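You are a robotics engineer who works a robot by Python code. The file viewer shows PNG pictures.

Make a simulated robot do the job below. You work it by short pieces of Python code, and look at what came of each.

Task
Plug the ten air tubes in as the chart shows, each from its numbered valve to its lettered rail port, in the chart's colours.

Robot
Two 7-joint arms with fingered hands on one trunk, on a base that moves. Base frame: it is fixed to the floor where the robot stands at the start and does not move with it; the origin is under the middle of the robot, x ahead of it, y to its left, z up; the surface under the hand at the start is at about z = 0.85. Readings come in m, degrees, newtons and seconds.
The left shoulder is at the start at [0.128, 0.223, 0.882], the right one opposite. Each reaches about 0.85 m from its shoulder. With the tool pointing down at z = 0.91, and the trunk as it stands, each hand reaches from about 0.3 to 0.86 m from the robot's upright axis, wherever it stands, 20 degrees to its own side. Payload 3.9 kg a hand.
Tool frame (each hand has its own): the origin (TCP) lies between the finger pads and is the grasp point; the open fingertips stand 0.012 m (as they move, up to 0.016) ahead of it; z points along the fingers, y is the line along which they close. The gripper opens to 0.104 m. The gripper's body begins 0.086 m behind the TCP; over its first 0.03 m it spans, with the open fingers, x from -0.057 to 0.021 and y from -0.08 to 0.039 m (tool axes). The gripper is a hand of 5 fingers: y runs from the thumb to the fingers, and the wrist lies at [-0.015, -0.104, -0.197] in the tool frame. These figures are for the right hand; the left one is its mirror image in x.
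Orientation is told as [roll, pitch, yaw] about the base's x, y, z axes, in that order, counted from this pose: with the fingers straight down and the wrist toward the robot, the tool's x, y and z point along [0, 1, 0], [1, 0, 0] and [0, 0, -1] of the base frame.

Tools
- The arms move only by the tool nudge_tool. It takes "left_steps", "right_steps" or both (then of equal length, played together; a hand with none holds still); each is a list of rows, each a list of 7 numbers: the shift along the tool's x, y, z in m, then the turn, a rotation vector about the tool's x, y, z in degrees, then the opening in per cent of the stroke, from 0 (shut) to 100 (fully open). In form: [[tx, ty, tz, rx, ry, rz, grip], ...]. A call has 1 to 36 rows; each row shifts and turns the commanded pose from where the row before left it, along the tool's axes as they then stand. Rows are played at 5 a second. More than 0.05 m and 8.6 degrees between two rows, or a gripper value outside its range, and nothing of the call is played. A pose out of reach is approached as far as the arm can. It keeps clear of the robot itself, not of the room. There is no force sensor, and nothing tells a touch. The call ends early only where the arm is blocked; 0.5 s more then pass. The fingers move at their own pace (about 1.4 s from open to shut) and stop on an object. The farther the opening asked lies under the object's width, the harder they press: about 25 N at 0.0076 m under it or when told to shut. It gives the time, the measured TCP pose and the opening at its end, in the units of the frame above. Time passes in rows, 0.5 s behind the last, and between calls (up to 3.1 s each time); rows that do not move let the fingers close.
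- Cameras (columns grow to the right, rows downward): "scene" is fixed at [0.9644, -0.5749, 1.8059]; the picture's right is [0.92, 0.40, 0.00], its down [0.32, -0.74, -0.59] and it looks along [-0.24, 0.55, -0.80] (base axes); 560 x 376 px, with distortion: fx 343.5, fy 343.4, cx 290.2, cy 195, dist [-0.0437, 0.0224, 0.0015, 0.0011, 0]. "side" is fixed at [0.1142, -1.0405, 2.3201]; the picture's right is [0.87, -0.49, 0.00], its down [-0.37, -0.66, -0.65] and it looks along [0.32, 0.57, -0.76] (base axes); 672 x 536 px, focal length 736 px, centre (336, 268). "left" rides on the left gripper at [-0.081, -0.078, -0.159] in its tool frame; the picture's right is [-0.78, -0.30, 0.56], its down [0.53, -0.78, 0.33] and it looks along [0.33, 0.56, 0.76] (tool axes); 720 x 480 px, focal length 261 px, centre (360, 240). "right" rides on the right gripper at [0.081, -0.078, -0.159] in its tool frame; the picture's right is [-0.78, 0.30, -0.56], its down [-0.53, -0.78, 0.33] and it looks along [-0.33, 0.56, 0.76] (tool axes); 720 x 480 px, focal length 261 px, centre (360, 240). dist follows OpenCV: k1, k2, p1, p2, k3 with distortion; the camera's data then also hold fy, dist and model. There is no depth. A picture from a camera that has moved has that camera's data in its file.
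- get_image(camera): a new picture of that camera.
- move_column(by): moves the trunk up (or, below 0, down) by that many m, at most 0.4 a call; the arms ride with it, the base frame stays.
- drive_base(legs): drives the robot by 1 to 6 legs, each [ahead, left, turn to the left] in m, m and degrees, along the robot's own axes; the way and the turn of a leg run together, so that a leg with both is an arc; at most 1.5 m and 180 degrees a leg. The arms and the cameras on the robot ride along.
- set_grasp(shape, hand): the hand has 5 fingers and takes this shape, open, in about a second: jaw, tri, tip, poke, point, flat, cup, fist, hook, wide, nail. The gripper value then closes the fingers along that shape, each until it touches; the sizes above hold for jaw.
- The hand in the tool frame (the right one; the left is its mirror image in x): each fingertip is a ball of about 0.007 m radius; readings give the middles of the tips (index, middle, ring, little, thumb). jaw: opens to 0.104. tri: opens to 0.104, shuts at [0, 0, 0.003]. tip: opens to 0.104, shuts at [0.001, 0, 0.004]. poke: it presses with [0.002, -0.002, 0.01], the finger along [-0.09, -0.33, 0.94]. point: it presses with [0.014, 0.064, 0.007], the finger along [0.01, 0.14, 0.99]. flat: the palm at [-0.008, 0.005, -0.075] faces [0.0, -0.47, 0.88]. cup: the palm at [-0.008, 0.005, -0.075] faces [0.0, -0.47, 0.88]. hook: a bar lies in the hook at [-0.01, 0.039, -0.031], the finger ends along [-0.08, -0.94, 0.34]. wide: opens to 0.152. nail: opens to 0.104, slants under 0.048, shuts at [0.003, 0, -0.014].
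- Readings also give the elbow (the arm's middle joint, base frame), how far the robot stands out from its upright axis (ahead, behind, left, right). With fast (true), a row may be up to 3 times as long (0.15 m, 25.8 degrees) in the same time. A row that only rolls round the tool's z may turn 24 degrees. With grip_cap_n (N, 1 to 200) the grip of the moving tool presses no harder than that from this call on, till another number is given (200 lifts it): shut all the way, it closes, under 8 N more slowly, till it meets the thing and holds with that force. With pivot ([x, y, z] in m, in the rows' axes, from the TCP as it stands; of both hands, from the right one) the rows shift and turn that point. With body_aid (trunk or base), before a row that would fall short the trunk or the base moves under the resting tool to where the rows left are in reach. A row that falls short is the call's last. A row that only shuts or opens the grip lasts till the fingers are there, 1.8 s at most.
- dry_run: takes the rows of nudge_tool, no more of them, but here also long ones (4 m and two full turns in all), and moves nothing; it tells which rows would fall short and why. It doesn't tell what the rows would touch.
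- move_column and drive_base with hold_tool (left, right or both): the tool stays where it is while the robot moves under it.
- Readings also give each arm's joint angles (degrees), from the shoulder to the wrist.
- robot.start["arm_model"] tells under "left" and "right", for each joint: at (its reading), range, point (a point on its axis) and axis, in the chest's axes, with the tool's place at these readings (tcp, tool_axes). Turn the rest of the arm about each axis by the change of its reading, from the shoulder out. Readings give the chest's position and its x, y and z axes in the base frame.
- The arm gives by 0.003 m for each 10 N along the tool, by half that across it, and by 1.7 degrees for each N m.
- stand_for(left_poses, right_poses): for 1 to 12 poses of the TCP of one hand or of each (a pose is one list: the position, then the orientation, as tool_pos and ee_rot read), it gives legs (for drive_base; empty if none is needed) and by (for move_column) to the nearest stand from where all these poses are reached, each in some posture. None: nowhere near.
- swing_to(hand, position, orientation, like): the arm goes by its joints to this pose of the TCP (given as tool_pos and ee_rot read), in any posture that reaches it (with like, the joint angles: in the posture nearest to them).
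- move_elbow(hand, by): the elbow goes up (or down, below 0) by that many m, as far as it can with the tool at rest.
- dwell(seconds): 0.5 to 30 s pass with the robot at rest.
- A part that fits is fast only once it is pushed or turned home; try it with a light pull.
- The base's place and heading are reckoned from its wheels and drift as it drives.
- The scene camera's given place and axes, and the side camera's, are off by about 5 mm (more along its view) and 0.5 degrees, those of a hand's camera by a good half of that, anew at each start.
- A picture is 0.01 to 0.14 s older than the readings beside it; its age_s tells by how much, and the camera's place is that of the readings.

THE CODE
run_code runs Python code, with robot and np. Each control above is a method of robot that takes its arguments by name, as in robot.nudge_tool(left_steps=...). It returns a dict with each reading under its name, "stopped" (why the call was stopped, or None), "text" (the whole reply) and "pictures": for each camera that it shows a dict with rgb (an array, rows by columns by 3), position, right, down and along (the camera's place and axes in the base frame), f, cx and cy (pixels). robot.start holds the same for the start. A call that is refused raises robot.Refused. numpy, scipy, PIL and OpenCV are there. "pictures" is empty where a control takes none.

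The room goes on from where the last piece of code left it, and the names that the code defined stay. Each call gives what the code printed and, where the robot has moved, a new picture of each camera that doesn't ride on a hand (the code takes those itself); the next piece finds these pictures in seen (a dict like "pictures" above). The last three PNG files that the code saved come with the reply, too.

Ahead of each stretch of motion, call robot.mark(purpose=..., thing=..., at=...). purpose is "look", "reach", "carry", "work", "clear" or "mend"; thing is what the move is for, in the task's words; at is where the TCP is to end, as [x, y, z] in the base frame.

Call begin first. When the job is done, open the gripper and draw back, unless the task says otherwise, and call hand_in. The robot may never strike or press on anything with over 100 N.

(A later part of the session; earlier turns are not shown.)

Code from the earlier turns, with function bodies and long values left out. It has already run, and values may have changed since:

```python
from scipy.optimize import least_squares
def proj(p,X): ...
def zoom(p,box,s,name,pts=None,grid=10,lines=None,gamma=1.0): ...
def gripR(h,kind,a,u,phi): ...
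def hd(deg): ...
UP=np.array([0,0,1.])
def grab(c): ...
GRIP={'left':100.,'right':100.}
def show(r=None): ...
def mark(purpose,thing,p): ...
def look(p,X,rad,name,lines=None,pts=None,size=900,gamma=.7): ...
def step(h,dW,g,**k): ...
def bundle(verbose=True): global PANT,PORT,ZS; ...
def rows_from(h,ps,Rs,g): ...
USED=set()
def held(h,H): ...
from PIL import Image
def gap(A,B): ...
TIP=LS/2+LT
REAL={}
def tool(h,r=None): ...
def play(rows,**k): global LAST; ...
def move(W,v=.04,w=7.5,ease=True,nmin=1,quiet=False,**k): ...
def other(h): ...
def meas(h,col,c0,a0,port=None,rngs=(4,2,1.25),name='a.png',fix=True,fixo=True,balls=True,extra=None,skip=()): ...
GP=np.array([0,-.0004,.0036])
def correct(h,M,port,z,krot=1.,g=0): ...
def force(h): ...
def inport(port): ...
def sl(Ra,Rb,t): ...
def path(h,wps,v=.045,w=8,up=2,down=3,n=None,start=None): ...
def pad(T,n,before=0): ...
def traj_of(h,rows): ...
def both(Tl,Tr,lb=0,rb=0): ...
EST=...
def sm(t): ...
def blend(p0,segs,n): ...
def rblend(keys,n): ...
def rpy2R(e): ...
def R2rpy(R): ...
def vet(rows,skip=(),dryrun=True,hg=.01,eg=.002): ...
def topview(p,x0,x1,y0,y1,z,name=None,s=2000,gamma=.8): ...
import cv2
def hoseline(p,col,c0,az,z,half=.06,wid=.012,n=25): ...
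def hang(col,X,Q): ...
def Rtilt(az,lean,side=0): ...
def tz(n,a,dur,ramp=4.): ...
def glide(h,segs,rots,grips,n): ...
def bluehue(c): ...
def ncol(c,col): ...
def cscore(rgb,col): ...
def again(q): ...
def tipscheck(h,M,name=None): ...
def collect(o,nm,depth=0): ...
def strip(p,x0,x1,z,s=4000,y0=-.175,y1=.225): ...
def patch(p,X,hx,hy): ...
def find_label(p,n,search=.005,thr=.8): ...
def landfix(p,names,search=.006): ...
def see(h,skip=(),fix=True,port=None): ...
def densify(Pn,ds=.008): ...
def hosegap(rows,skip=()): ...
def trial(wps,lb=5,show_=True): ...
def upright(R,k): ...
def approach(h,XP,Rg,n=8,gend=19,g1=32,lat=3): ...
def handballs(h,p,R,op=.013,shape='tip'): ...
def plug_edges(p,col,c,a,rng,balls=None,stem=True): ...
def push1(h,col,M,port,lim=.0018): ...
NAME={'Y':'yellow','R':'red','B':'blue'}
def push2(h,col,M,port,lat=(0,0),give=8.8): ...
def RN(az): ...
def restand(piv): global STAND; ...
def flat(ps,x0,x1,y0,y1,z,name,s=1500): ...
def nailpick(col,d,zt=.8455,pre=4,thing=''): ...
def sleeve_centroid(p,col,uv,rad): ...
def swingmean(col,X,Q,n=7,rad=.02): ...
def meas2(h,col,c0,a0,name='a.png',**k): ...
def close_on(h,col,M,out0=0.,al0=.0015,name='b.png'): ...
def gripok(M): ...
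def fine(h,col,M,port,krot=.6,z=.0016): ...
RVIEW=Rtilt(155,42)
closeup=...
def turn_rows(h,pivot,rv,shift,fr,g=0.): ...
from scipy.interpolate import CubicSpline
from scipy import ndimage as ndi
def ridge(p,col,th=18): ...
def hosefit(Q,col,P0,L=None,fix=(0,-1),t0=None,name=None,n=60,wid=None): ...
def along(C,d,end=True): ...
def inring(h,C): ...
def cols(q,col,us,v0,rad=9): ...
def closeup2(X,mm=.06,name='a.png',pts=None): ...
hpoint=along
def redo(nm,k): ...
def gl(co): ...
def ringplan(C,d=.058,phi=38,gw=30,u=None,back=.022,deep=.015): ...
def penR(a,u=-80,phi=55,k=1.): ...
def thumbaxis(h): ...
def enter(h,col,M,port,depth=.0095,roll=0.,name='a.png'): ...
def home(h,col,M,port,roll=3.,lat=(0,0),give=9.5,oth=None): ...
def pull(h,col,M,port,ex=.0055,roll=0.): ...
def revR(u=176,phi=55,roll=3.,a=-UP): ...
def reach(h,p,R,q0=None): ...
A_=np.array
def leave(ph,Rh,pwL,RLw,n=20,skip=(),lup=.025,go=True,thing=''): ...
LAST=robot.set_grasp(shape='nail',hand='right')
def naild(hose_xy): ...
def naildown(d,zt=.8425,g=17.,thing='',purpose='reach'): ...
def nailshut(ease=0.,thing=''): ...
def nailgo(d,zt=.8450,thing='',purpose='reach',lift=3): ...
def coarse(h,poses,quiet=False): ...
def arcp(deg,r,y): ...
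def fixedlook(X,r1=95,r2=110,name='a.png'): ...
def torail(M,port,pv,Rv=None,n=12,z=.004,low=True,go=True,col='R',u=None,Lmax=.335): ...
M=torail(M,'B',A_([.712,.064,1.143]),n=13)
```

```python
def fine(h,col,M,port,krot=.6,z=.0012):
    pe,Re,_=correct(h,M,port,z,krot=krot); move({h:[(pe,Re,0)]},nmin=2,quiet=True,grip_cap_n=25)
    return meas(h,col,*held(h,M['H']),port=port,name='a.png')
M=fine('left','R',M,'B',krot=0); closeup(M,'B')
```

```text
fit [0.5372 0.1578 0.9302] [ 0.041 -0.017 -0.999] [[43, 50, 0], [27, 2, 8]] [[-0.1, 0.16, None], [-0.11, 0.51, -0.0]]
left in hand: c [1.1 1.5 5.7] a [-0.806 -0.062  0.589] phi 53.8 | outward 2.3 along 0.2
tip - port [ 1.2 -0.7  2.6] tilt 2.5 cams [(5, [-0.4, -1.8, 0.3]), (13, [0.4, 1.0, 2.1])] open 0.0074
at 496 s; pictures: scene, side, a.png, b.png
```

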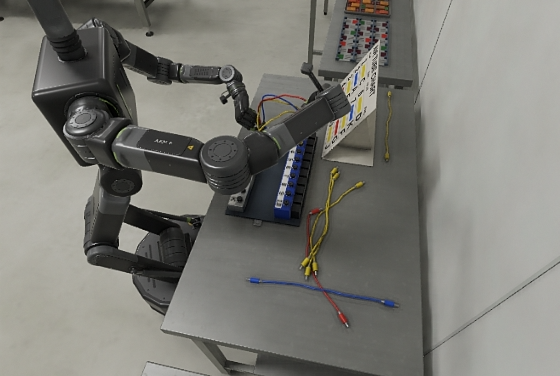

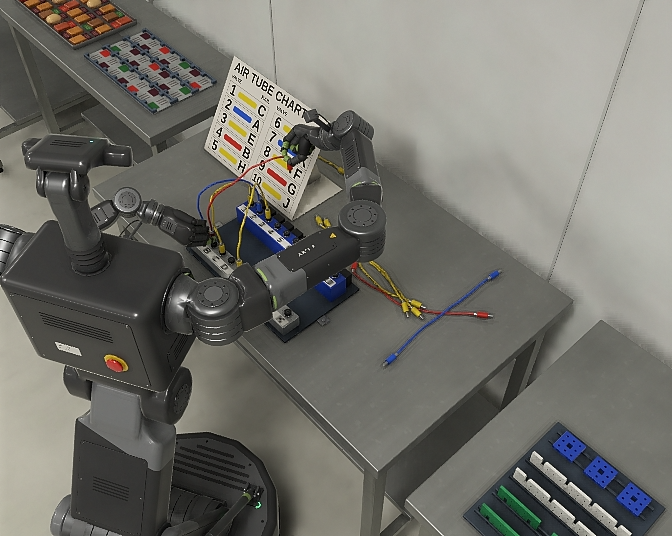

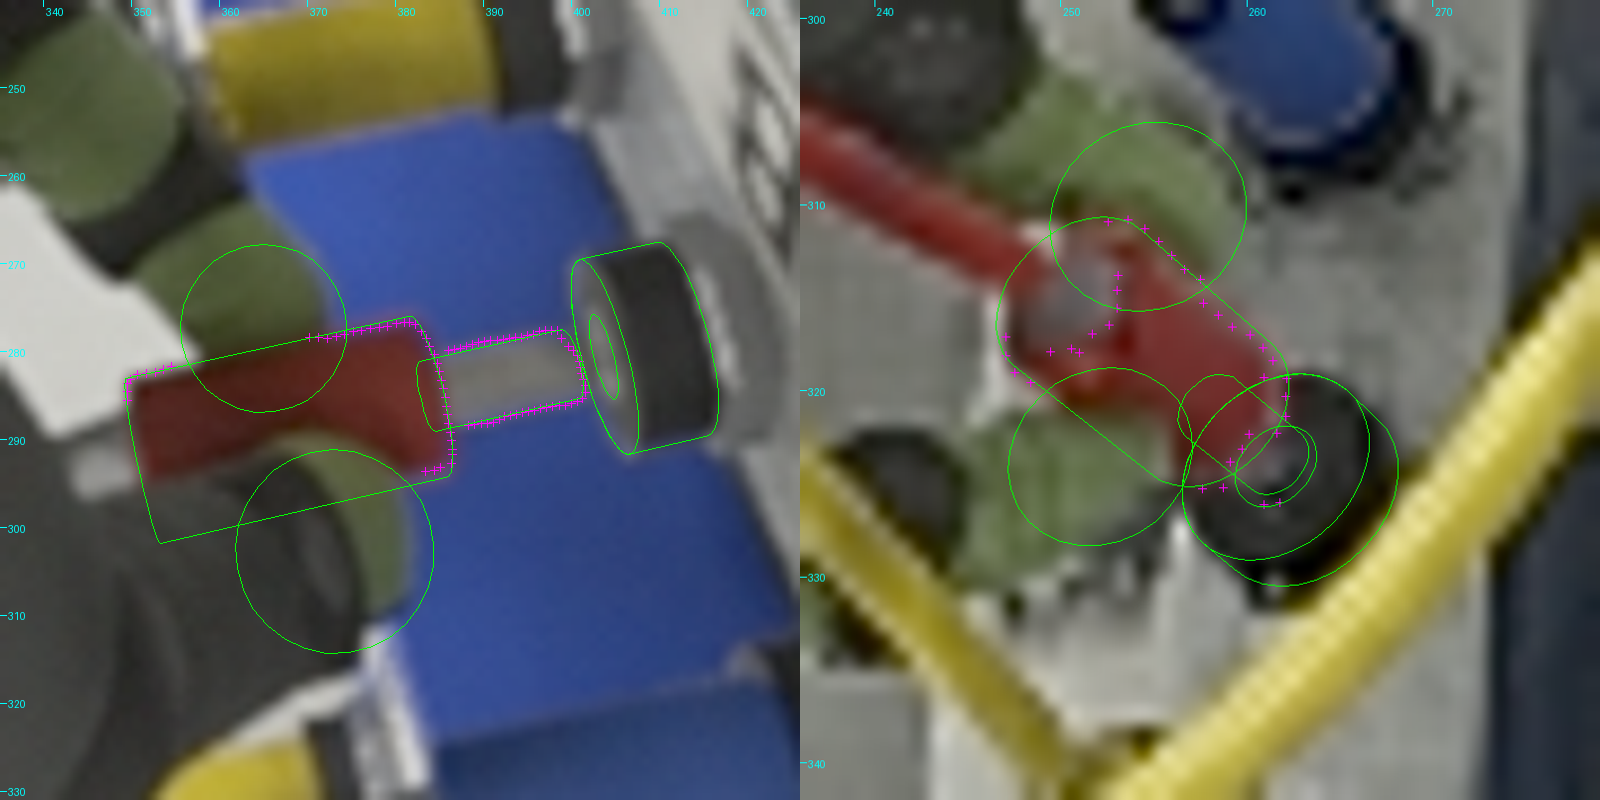

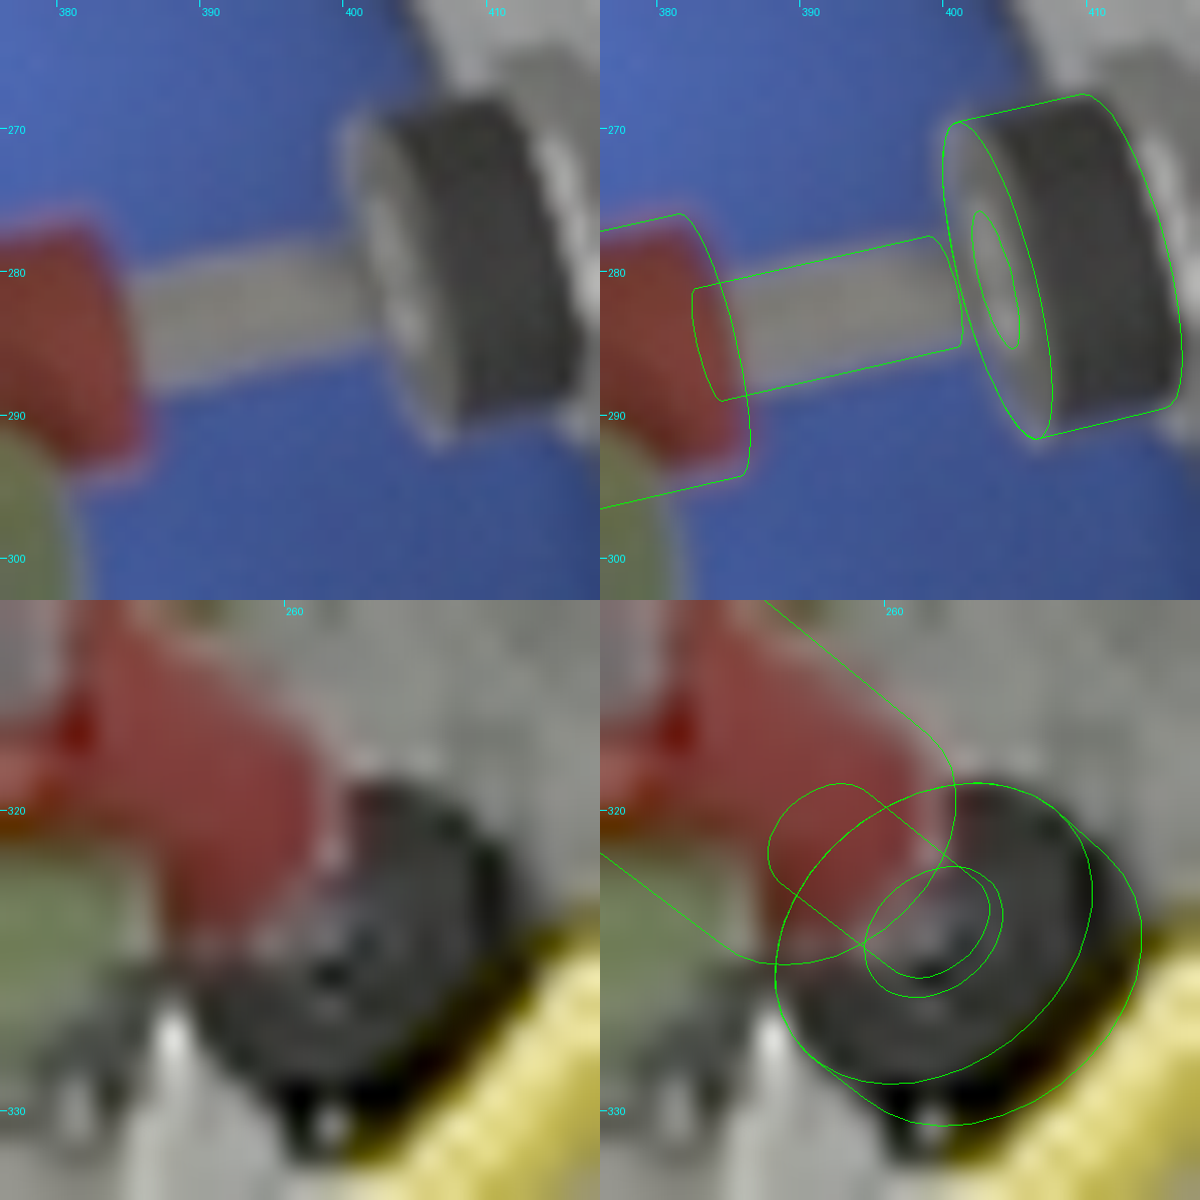

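```python
h='left'; mark('work','red tube into port B',tool(h)[0]-UP*.015)
play({h:[step(h,(0,0,-k),0) for k in(.0015,.0025,.002)]})
M=meas(h,'R',PORT['B']+UP*(TIP-.0035),-UP,port='B',fix=False,fixo=False,rngs=(5,3,2,1.25)); M['give']=force(h); closeup(M,'B'); print(np.array(LAST['left_fingertips'])[[0,4]].tolist())
```

```text
fit [0.5373 0.1577 0.9249] [ 0.038 -0.019 -0.999] [[47, 26, 0], [27, 0, 9]] [[-0.22, 0.14, None], [0.04, None, 0.09]]
left in hand: c [1.5 1.6 5.4] a [-0.808 -0.06   0.586] phi 54.1 | outward 2.3 along -0.2
tip - port [ 1.1 -0.9 -2.7] tilt 2.4 cams [(5, [-0.6, -0.8, -0.8]), (12, [0.6, 1.0, 2.0])] open 0.0074
give [ 0.1 -0.1  0.3] turn [-0.05 -0.1  -0.07]
[[-0.0006, 0.0102, 0.0046], [0.001, -0.0112, 0.0016]]
at 497 s; pictures: scene, side, a.png, b.png
```

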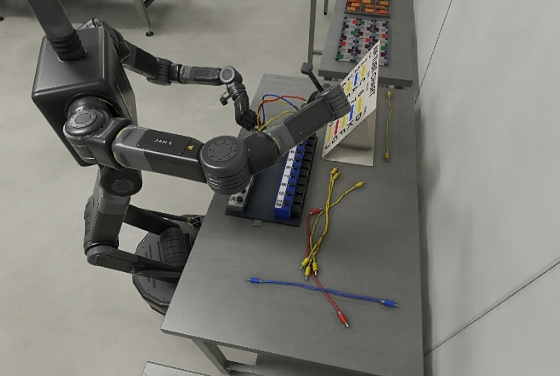

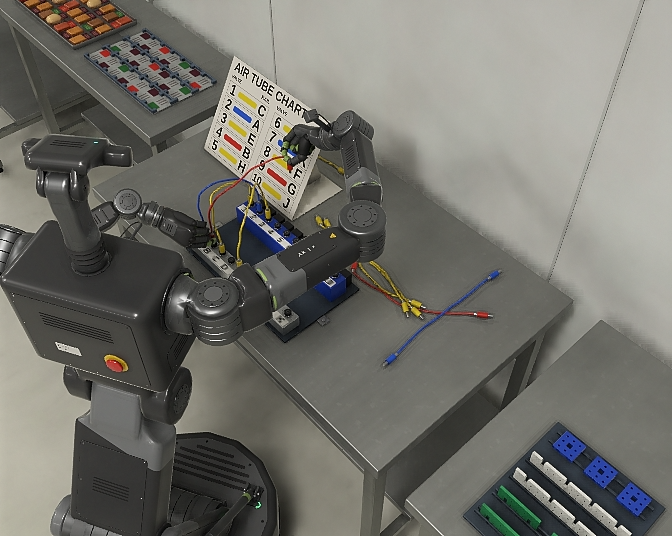

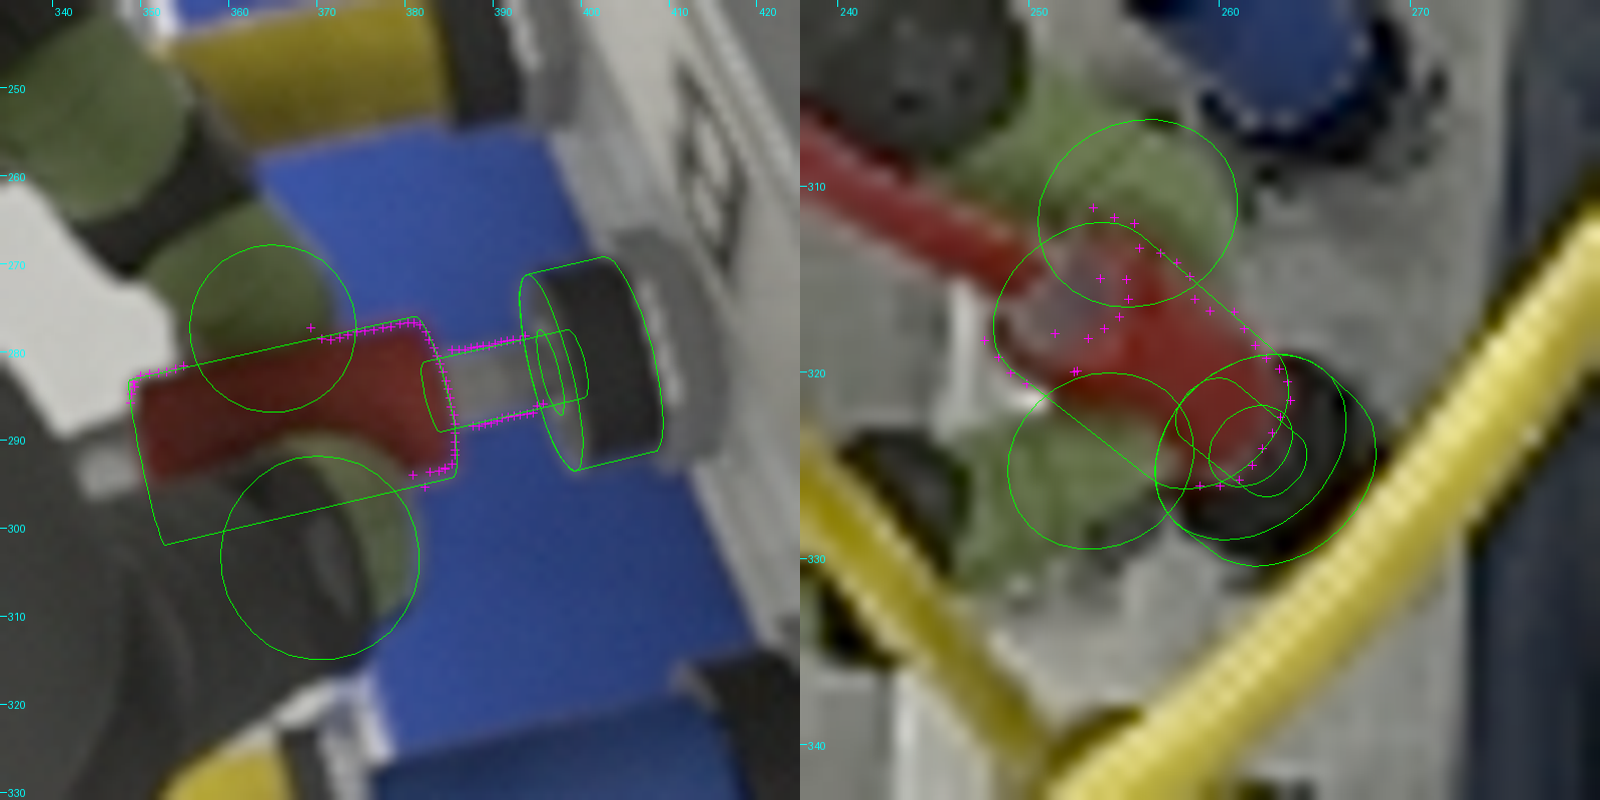

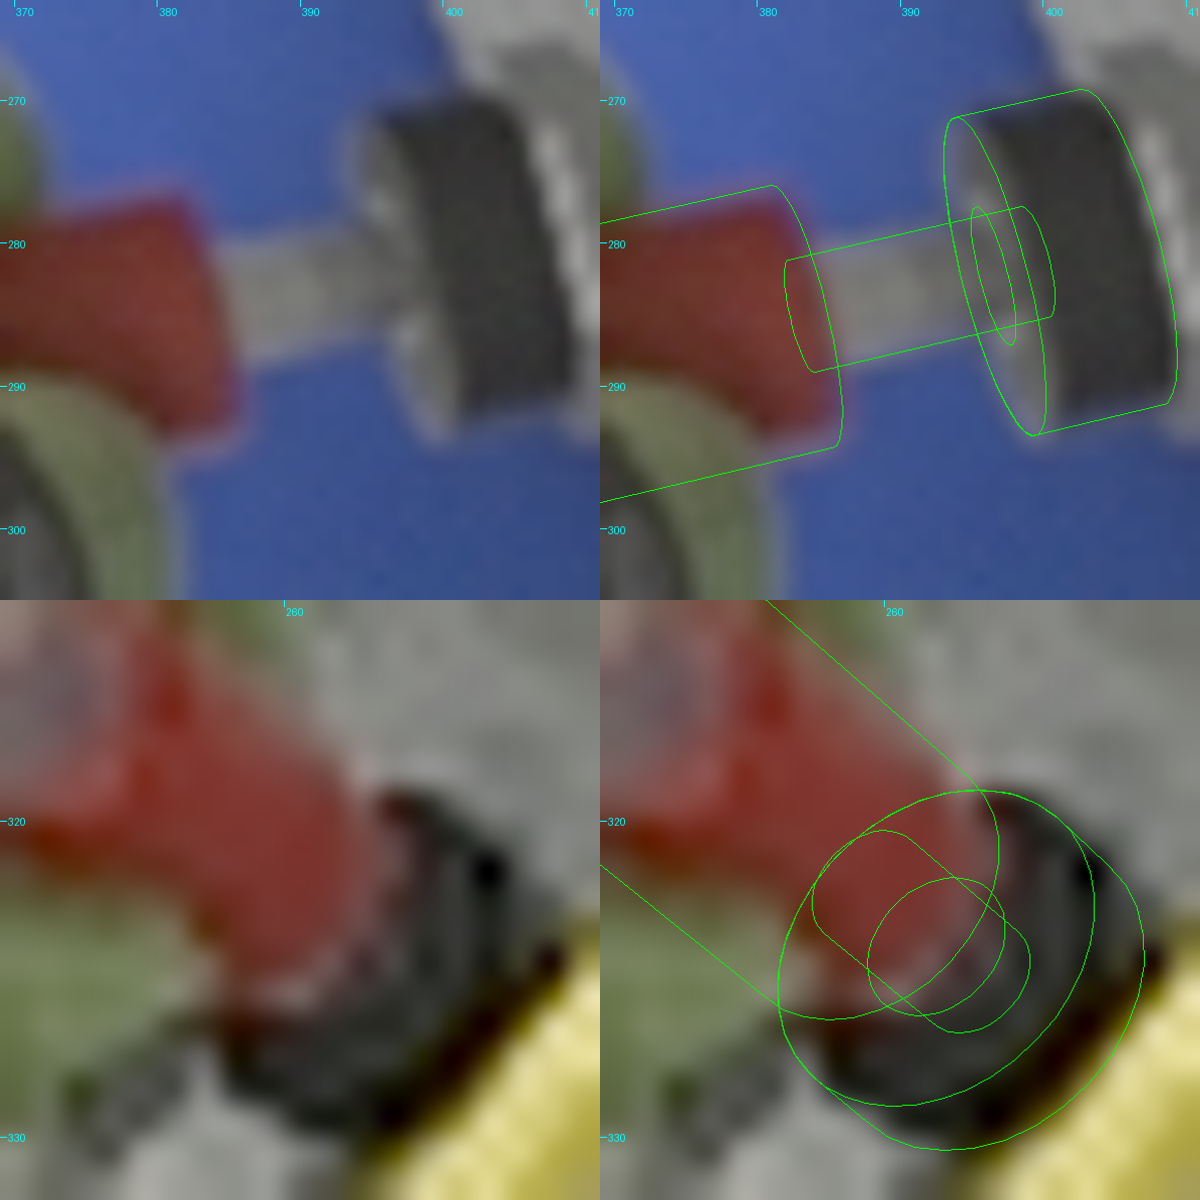

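```python
def home(h,col,M,port,roll=3.,lat=(0,0),give=9.5,oth=None):
    dep=-M['err'][2]; free=max(0,.0063-dep) if M['give'][2]<1.2 else 0; z=(.0127-dep)+(give-max(0,M['give'][2]))*1e-3; print('push',round(z*1e3,1)); pa,Ra=tool(h)
    pre=[step(h,(0,0,-free),0)] if free>.001 else []; sv=EST[h]
    if pre: EST[h]=(pa-UP*free,Ra); z-=free
    rows={h:pre+turn_rows(h,tool(h)[0]+Ra@GP,thumbaxis(h)*roll,(lat[0],lat[1],-z),[.24,.3,.27,.19])}; EST[h]=sv; n=len(rows[h])
    if oth is not None: rows[other(h)]=turn_rows(other(h),pa,(0,0,0),oth,[.35,.4,.2,.05,0][:n],GRIP[other(h)])
    Tj={k:traj_of(k,rows[k]) for k in rows}; gp=min(gap(*[handballs(k,*((Tj[k][0][i],Tj[k][1][i]) if k in Tj else tool(k))) for k in('left','right')]) for i in range(n)); print('hands gap',round(gp,3))
    if gp<.005: return M
    play(rows)
    M=meas(h,col,PORT[port]+UP*.0145,M['a'],port=port,fix=False,fixo=False,extra=inport(port),name='b.png',rngs=(6,3,2,1.25)); M['give']=force(h); return M
M=home('left','R',M,'B',roll=2.5); print(np.array(LAST['left_fingertips'])[[0,4]].tolist())
```

```text
push 19.3
hands gap 0.245
fit [0.5382 0.1562 0.9191] [-0.023  0.031 -0.999] [[39, 6, 0], [33, 0, 8]] [[0.08, -0.22, None], [0.17, None, -0.14]]
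left in hand: c [6.9 3.7 5.6] a [-0.843 -0.153  0.515] phi 58.6 | outward 5.3 along -5.4
tip - port [ 0.5 -1.1 -8.5] tilt 2.2 cams [(2, [-1.0, -0.5, 0.2]), (12, [-0.1, 1.4, 1.1])] open 0.0075
give [-1.9  0.5  8.9] turn [-0.64 -0.62 -0.24]
[[-0.0021, 0.0111, 0.0037], [0.0058, -0.0101, 0.0017]]
at 499 s; pictures: scene, side, b.png
```

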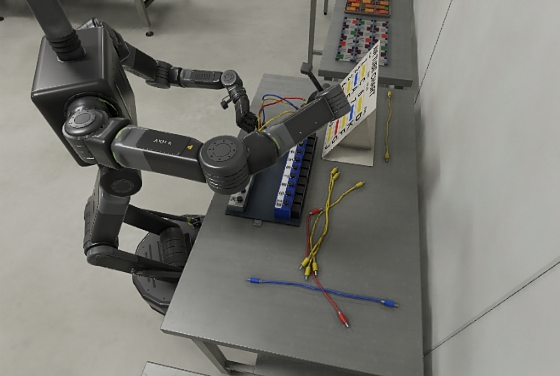

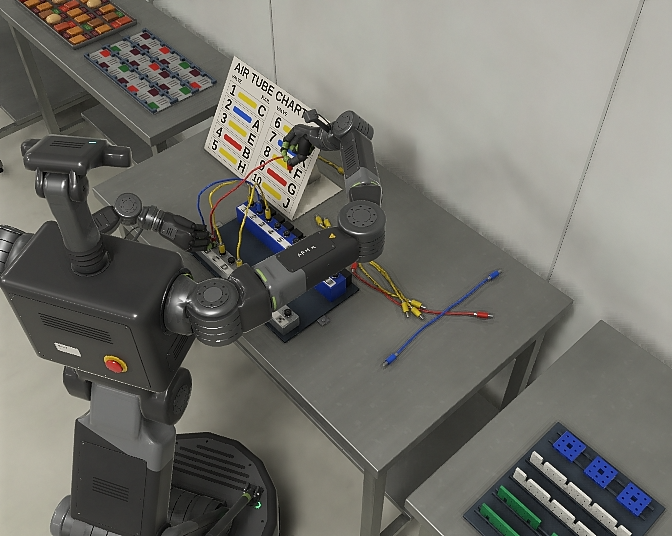

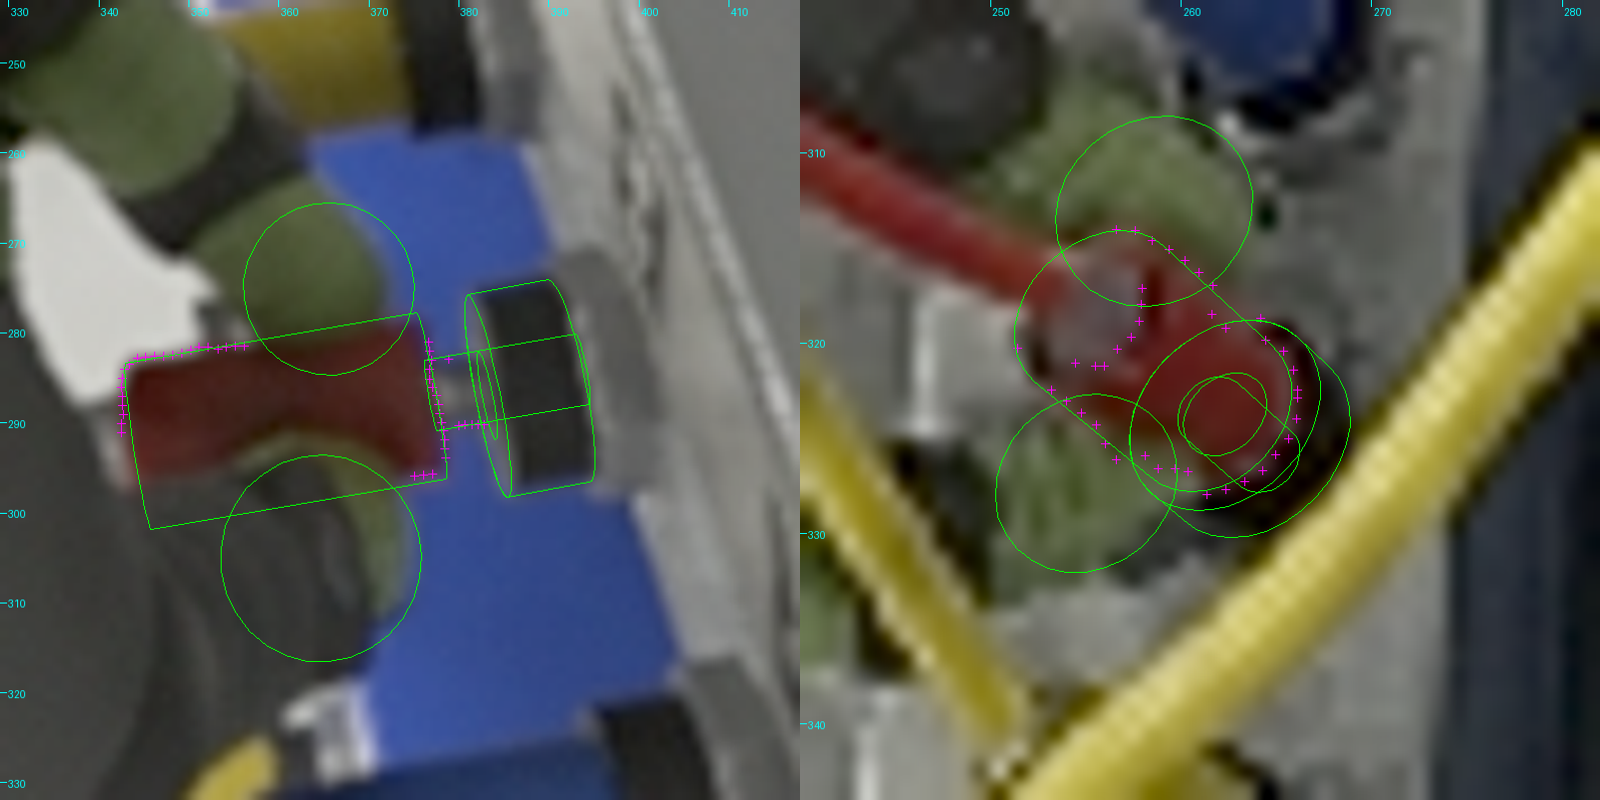

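```python
h='left'; pa,Ra=tool(h); gv=M['give']*1e-3
mark('mend','red tube in port B, grip anew',pa+UP*.011)
r=turn_rows(h,pa+Ra@GP,thumbaxis(h)*-1.5,(gv[0]*.5,0,gv[2]+.002),[.55,.45])+[[0,0,0,0,0,0,19.]]
play({h:r}); print(LAST['left_opening'],np.array(LAST['left_fingertips'])[[0,4]].tolist())
M=meas(h,'R',M['c'],-UP,port='B',fix=True,fixo=False,extra=inport('B'),rngs=(4,2,1.25)); r_=tipscheck(h,M,'c.png'); print(tool(h))
```

```text
0.0191 [[-0.0004, 0.0172, 0.0044], [0.0013, -0.0172, 0.0027]]
fit [0.5374 0.1578 0.9146] [ 0.026  0.014 -1.   ] [[53, 0, 0], [29, 0, 9]] [[-0.0, None, None], [0.06, None, 0.07]]
left in hand: c [0.7 1.3 7. ] a [-0.813 -0.114  0.571] phi 54.9 | outward 3.2 along 1.1
tip - port [  0.9   0.  -13. ] tilt 1.7 cams [(3, [-0.0, -1.2, 0.1]), (13, [0.1, -0.2, 1.7])] open 0.0191
tip [ 0.7 19.7  5.2] 6.89 [28, 27]
tip [  5.8 -12.4  14.5] 7.9 [18, 6]
plug outward of index, thumb [ 1.5 -9. ] along [ 3.1 -1.7] y -3.5
(array([0.5314, 0.1602, 0.9177]), array([[ 0.561 , -0.1379,  0.8163],
       [ 0.0028, -0.9857, -0.1684],
       [ 0.8278,  0.0968, -0.5526]]))
at 502 s; pictures: scene, side, a.png, c.png
```

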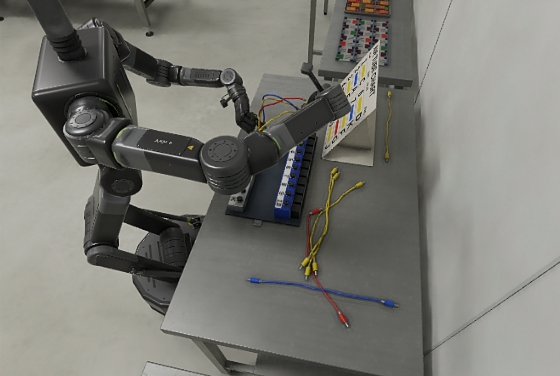

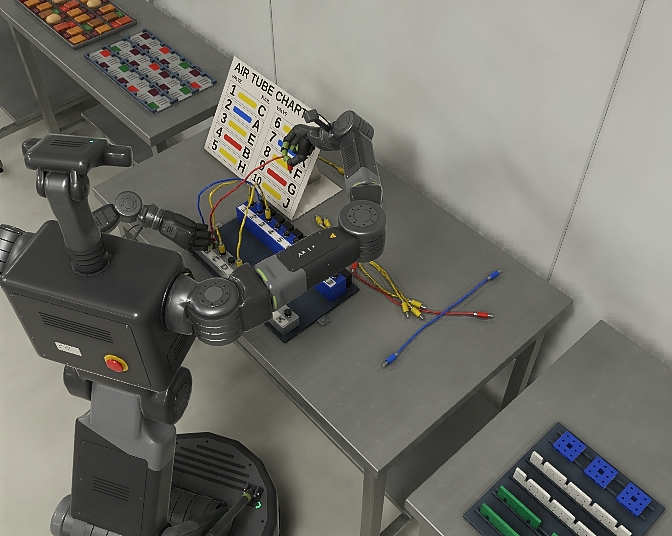

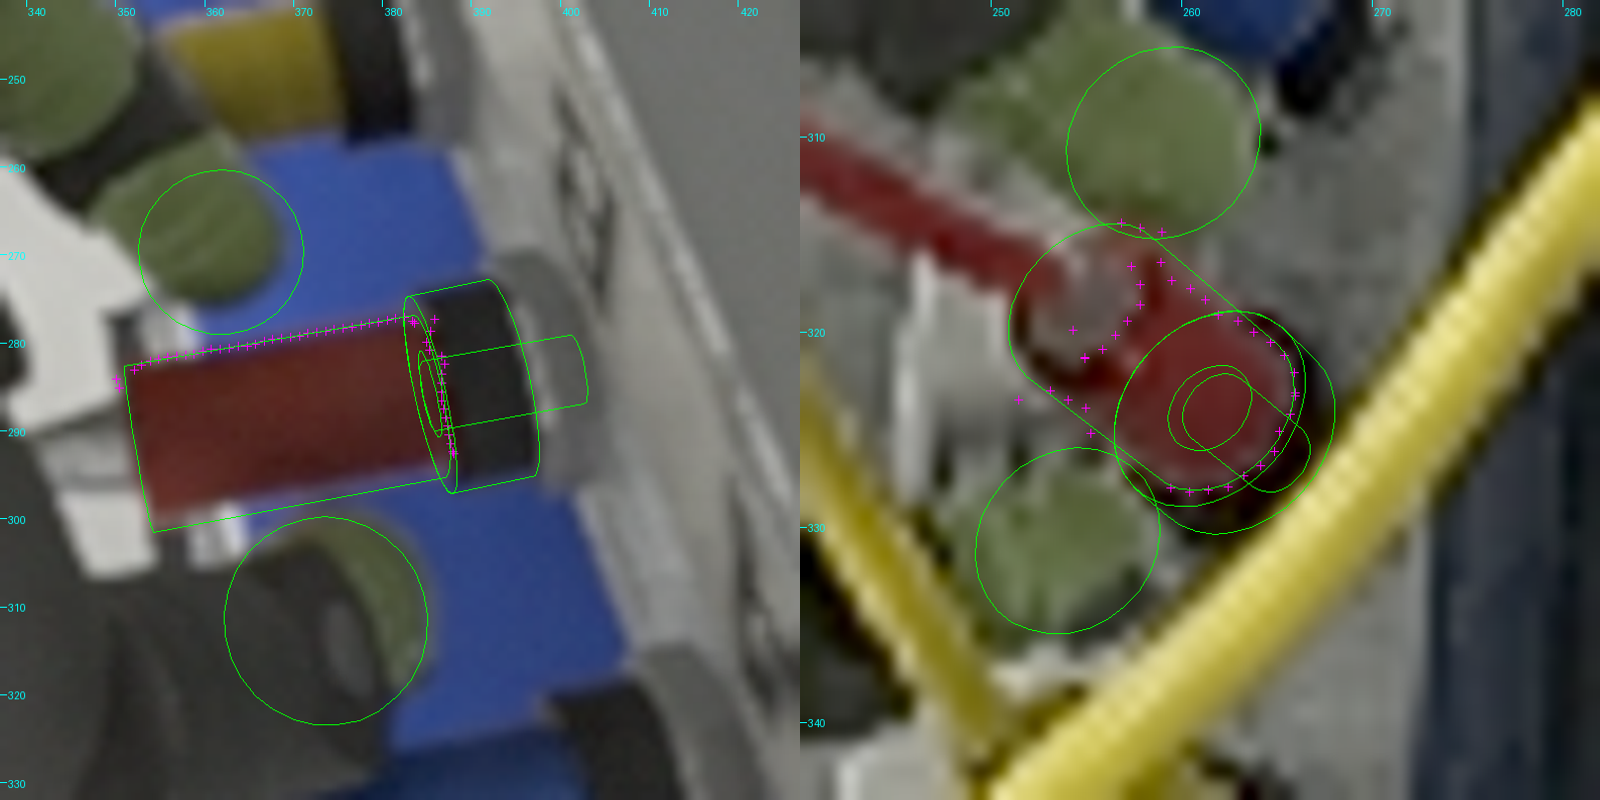

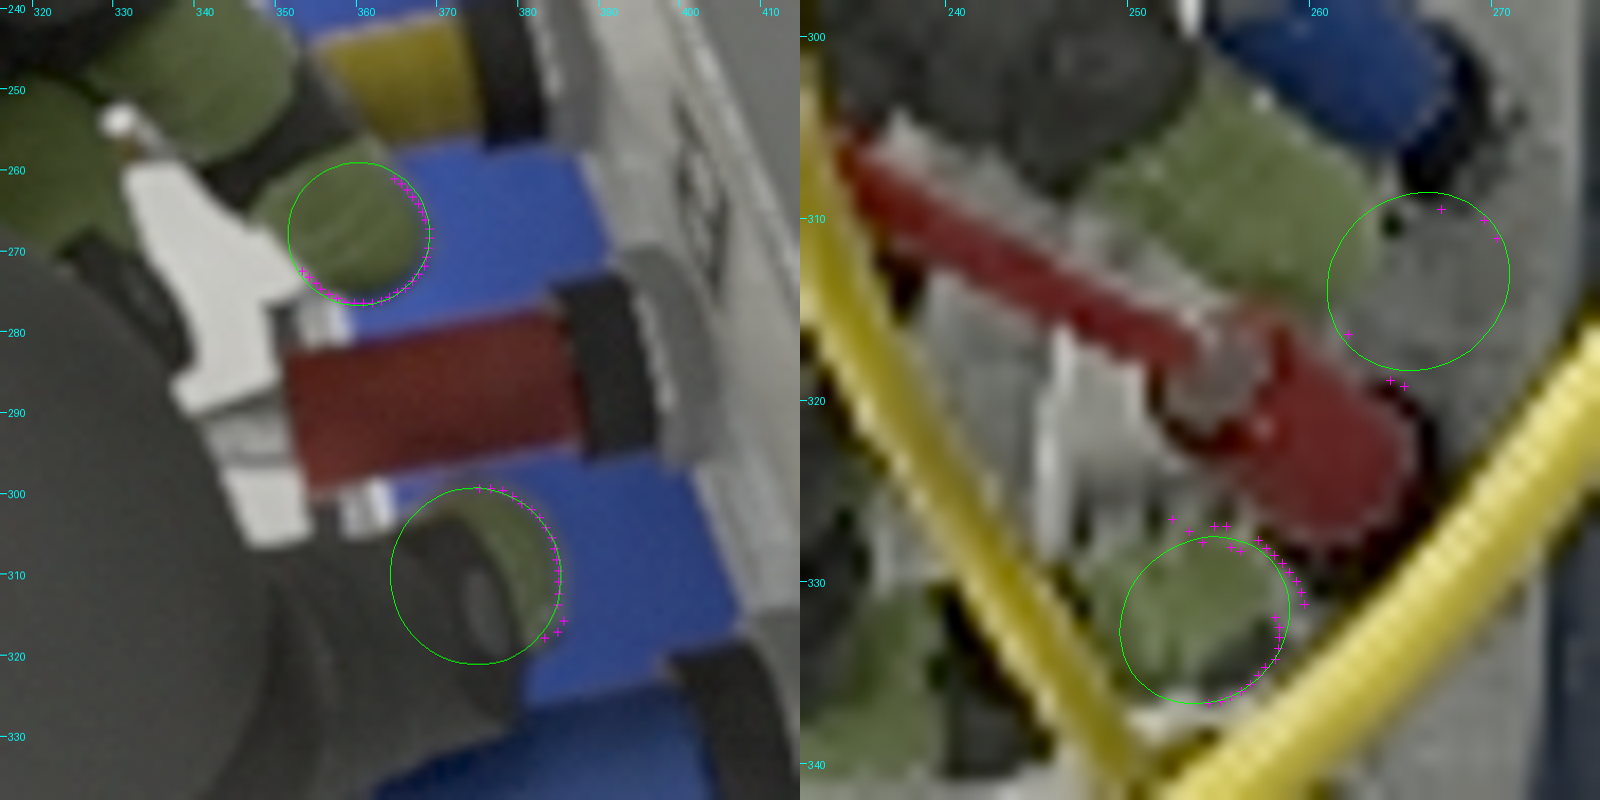

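```python
USED.add('B')
def hosefit(Q,col,P0,L=None,fix=(0,-1),t0=None,name=None,n=60,cap=5.):
    P0=np.array(P0,float); k=len(P0); s=np.linspace(0,1,k); u=np.linspace(0,1,n); D=[ridge(q,col) for q in Q]; fr=[i for i in range(k) if i not in [f%k for f in fix]]
    def curve(x):
        P=P0.copy(); P[fr]=x.reshape(-1,3); return CubicSpline(s,P,bc_type=((1,np.array(t0)*(L or .3)) if t0 is not None else 'natural','natural'))(u)
    HB=np.concatenate([handballs(h,*tool(h),max(.0,GRIP[h]*.00104)) for h in('left','right')])
    def vis(q,C):
        uv=proj(q,C); H_,W__=q['rgb'].shape[:2]; v=(uv[:,0]>2)&(uv[:,0]<W__-2)&(uv[:,1]>2)&(uv[:,1]<H_-2)&((C-q['position'])@q['along']>.02)
        d=C-q['position']; ln=np.linalg.norm(d,axis=1); d/=ln[:,None]; b=HB[:,:3]-q['position']; k_=np.linalg.norm(b,axis=1)>HB[:,3]+.02; b=b[k_]; t=d@b.T
        pd=np.sqrt(np.maximum((b*b).sum(1)[None]-t*t,0)); return v&~((pd<HB[k_,3][None]*1.15)&(t>0)&(t<ln[:,None])).any(1)
    def res(x,sc_,V):
        C=curve(x); r=[]
        for q,d,v in zip(Q,D,V):
            uv=proj(q,C); e=ndi.map_coordinates(d,[uv[:,1]-.5,uv[:,0]-.5],order=1,mode='nearest'); mm=e*np.linalg.norm(C-q['position'],axis=1)/q['f']*1e3
            w=1 if q['cam'] in('left','right') else .5; r.append(v*w*sc_*np.sqrt(1-np.exp(-(mm/sc_)**2)))
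        ds=np.linalg.norm(np.diff(C,axis=0),axis=1); r.append((ds-ds.mean())*1e3*4)
        if L: r.append([(ds.sum()-L)*1e3*.7])
        r.append(np.diff(C,2,axis=0).ravel()*1e3*2.5); return np.concatenate(r)
    x=P0[fr].ravel()
    for sc_ in(30,15,8,cap): V=[vis(q,curve(x)) for q in Q]; x=least_squares(res,x,args=(sc_,V),x_scale=.01,max_nfev=30).x
    C=curve(x); print('length',np.linalg.norm(np.diff(C,axis=0),axis=1).sum().round(3),'seen',[int(v.sum()) for v in V])
    if name:
        ims=[]
        for q,v in zip(Q,V):
            uv=proj(q,C[v] if v.sum()>3 else C); c=(uv.min(0)+uv.max(0))/2; rad=min(350,max(np.ptp(uv,axis=0))/2+15)
            ims.append(zoom(q,(c[0]-rad,c[1]-rad,c[0]+rad,c[1]+rad),500/(2*rad),None,pts=uv[::2],gamma=.8,grid=0).resize((500,500)))
        W_=Image.new('RGB',(500*len(ims),500)); [W_.paste(i,(500*j,0)) for j,i in enumerate(ims)]; W_.save(name)
    return C
def guess(top,clamp,t1,L):
    f=lambda k: CubicHermiteSpline([0,1],[top,clamp],[UP*k,np.array(t1)*k*.8])(np.linspace(0,1,200))
    ks=np.linspace(.05,.9,60); k=ks[np.argmin([abs(np.linalg.norm(np.diff(f(k_),axis=0),axis=1).sum()-L) for k_ in ks])]; C=f(k); s=np.r_[0,np.cumsum(np.linalg.norm(np.diff(C,axis=0),axis=1))]
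    return np.stack([np.interp(np.linspace(0,s[-1],6),s,C[:,j]) for j in range(3)],1)
from scipy.interpolate import CubicHermiteSpline
def railhose(col,port,L,cams=('right','left','scene','side')):
    Q=[see(c_,fix=False) if c_ in('left','right') else grab(c_) for c_ in cams]; pR_,RR=REAL['right']; clamp=pR_+RR@[.003,0,-.007]; t1=-RR[:,0]*A_([1,1,.5])
    return hosefit(Q,col,guess(PORT[port]+UP*.032,clamp,t1/np.linalg.norm(t1),L),L=L,t0=UP,name='a.png')
C=railhose('R','B',.337); print(C[::6].round(3))
```

```text
length 0.343 seen [59, 0, 58, 59]
[[0.537 0.158 0.934]
 [0.537 0.152 0.968]
 [0.539 0.146 1.002]
 [0.544 0.151 1.037]
 [0.559 0.156 1.067]
 [0.585 0.151 1.087]
 [0.616 0.139 1.102]
 [0.642 0.122 1.118]
 [0.667 0.103 1.133]
 [0.693 0.082 1.144]]
at 502 s; pictures: a.png
```

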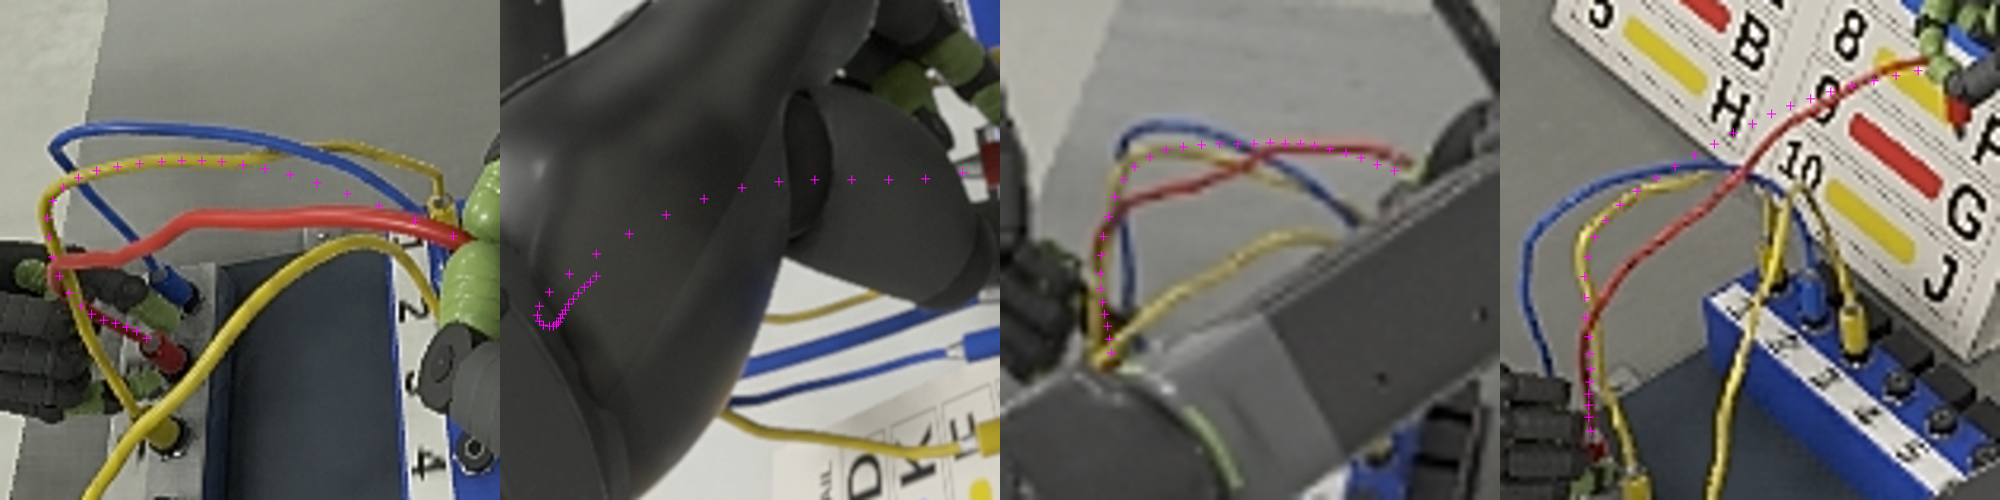

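```python
def hue(p,col):
    a=p['rgb'].astype(np.float32); r,g,b=a[...,0],a[...,1],a[...,2]
    return {'Y':np.minimum(np.minimum(r,g)-b,(r-g)*2+40)*(r-g<45),'R':(r-g)-np.maximum(g-b,0),'B':b-np.maximum(r,g)}[col]
def ridge(p,col,th=22):
    ch_=hue(p,col).astype(np.float32); m=ch_>th
    sm_=cv2.GaussianBlur(ch_,(0,0),1.0); dt=ndi.distance_transform_edt(m)+sm_*.02*m
    cr=np.zeros_like(m)
    for dy,dx in((0,1),(1,0),(1,1),(1,-1)):
        a=np.roll(dt,(dy,dx),(0,1)); b=np.roll(dt,(-dy,-dx),(0,1)); cr|=(dt>=a)&(dt>=b)&(2*dt-a-b>.6)
    return ndi.distance_transform_edt(~(cr&m)).astype(np.float32)
C=railhose('R','B',.337,cams=('right','scene','side')); print(C[::6].round(3))
```

```text
length 0.335 seen [59, 58, 59]
[[0.537 0.158 0.934]
 [0.535 0.155 0.969]
 [0.534 0.149 1.002]
 [0.545 0.142 1.034]
 [0.563 0.132 1.061]
 [0.584 0.118 1.083]
 [0.607 0.104 1.104]
 [0.631 0.094 1.128]
 [0.657 0.085 1.145]
 [0.688 0.074 1.151]]
at 502 s; pictures: a.png
```

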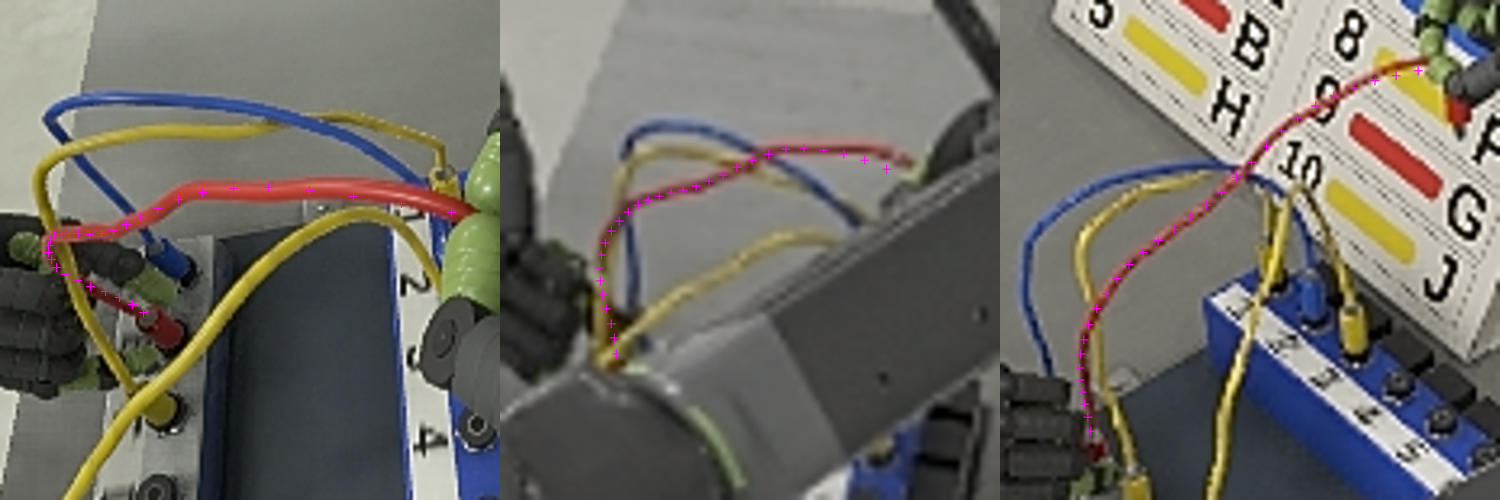

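```python
def ringplan2(C,d,phi=40,gw=32,deep=.016,u=None,out=.035,top=None):
    h='left'; Xh,t=hpoint(C,d); az=np.degrees(np.arctan2(t[1],t[0])); Rr=gripR(h,'rev',-UP,hd(u if u is not None else az+180),phi); pe=Xh+Rr[:,2]*deep
    pa,Ra=tool(h); b=-Ra[:,2]*A_([1,1,0]); b/=np.linalg.norm(b); pre=Xh-Rr[:,2]*.028
    W=[(pa+b*out*.75+UP*.022,Ra,19),(pa+b*out*1.25+UP*.095,sl(Ra,Rr,.15),gw),(top if top is not None else A_([pa[0]-.015,(pa[1]+pre[1])/2,pre[2]-.015]),sl(Ra,Rr,.55),gw),(pre,Rr,gw),(pe,Rr,gw)]
    print('ring at',Xh.round(3),'tangent',t.round(2),'az',round(az)); return W,pe,Rr,Xh
def curgap(h,r,C):
    Tj=traj_of(h,r); return [round(float(gap(handballs(h,p,R,max(.013,w[6]*.00104)),np.c_[C[3:],np.full(len(C)-3,.0025)])),3) for p,R,w in zip(*Tj,r)]
W,pe,Rr,Xh=ringplan2(C,.103)
rows={'left':rows_from('left',*path('left',W,v=.038,w=7,up=3,down=3))}; ok=vet(rows,skip=('B',),eg=-.001); hosegap(rows); print(curgap('left',rows['left'],C))
```

```text
ring at [0.625 0.096 1.122] tangent [ 0.7  -0.26  0.67] az -20
13 rows; hands gap 0.065 at 12 env {'left': (0.005, 0)}
  left margin 32.0 joint 4 jump 13.0 min|q6| 54.0 err 0.0001 end [68, 12, -50, 74, 96, -80, -102] row max 0.043 3.7
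  hoses {'left': (0.016, 0, '2')}
[0.014, 0.023, 0.028, 0.035, 0.043, 0.055, 0.066, 0.065, 0.051, 0.031, 0.016, 0.015, 0.009]
at 502 s; pictures: scene, side
```

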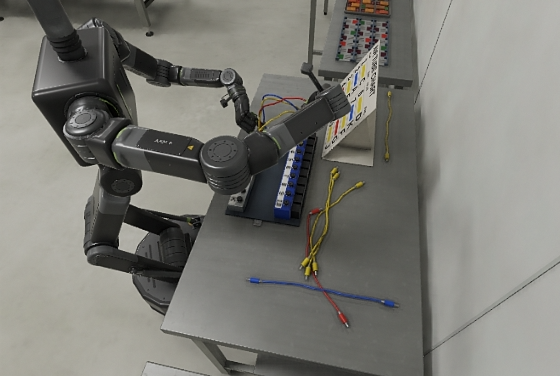

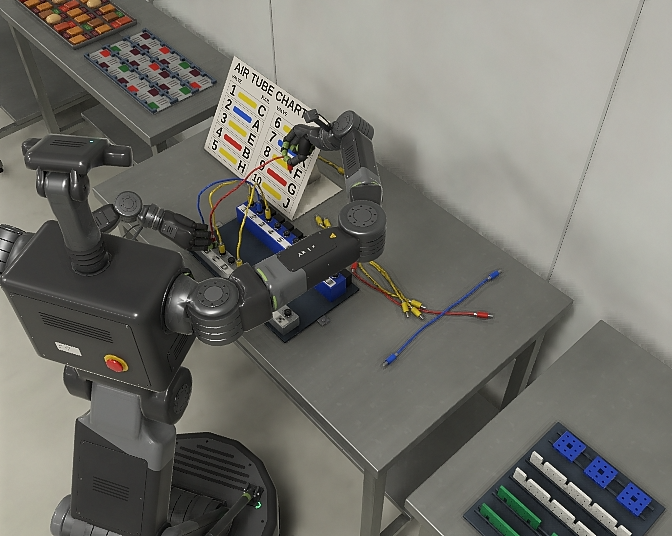

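```python
def ringcheck(col,C,name='a.png'):
    """where the hose crosses the left hand's x=0 plane, from a local two-camera fit"""
    Q=[see('left',fix=True),see('right',fix=False)]; p,R=REAL['left']; L_=(C-p)@R; i=np.argmin(np.linalg.norm(L_-[0,0,-.012],axis=1)); j=np.arange(max(i-3,0),min(i+5,len(C))); S0=L_[j]; D=[ridge(q,col) for q in Q]
    HB=handballs('left',p,R,GRIP['left']*.00104)
    def vis(q,Cw):
        d=Cw-q['position']; ln=np.linalg.norm(d,axis=1); d=d/ln[:,None]; b=HB[:,:3]-q['position']; k_=np.linalg.norm(b,axis=1)>HB[:,3]+.02; b=b[k_]; t=d@b.T
        return ~((np.sqrt(np.maximum((b*b).sum(1)[None]-t*t,0))<HB[k_,3][None]*1.1)&(t>0)&(t<ln[:,None])).any(1)
    best_=[]
    for dy in np.arange(-.016,.0161,.001):
        for dz in np.arange(-.016,.0161,.001):
            Cw=(S0+[0,dy,dz])@R.T+p; e=0
            for q,d in zip(Q,D):
                uv=proj(q,Cw); x=np.minimum(ndi.map_coordinates(d,[uv[:,1]-.5,uv[:,0]-.5],order=1,mode='nearest'),6); e+=np.sort(x)[:max(3,len(x)*2//3)].mean()
            best_.append((e+(dy*dy+dz*dz)*1500,dy,dz))
    e,dy,dz=min(best_); S=S0+[0,dy,dz]; yz=np.array([np.interp(0,S[:,0],S[:,k]) for k in(1,2)]); print('hose at y,z',(yz*1e3).round(1),'shift',round(dy*1e3),round(dz*1e3),'err',round(e,2))
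    ims=[look(q,p,.06*q['f']/np.linalg.norm(p-q['position']),None,size=700,pts=proj(q,S@R.T+p)).resize((700,700)) for q in Q]
    W_=Image.new('RGB',(1400,700)); [W_.paste(i,(700*j_,0)) for j_,i in enumerate(ims)]; W_.save(name); return yz
mark('reach','red tube, hose for the hand-over',pe); play(rows); show(); yz=ringcheck('R',C)
```

```text
left: p [0.6349 0.0907 1.1089] open 0.0313 q [67.7, 12.1, -49.3, 75.3, 95.7, -80.1, -100.8] elbow [0.292 0.296 1.151]
right: p [0.713  0.065  1.1437] open 0.0001 q [91.8, 39.6, -89.7, 63.8, 136.7, -61.6, -7.7] elbow [ 0.596 -0.323  1.269]
t 505.2 stopped None chest z 1.2634
hose at y,z [ -3.8 -10.4] shift -4 6 err 0.67
at 505 s; pictures: scene, side, a.png
```

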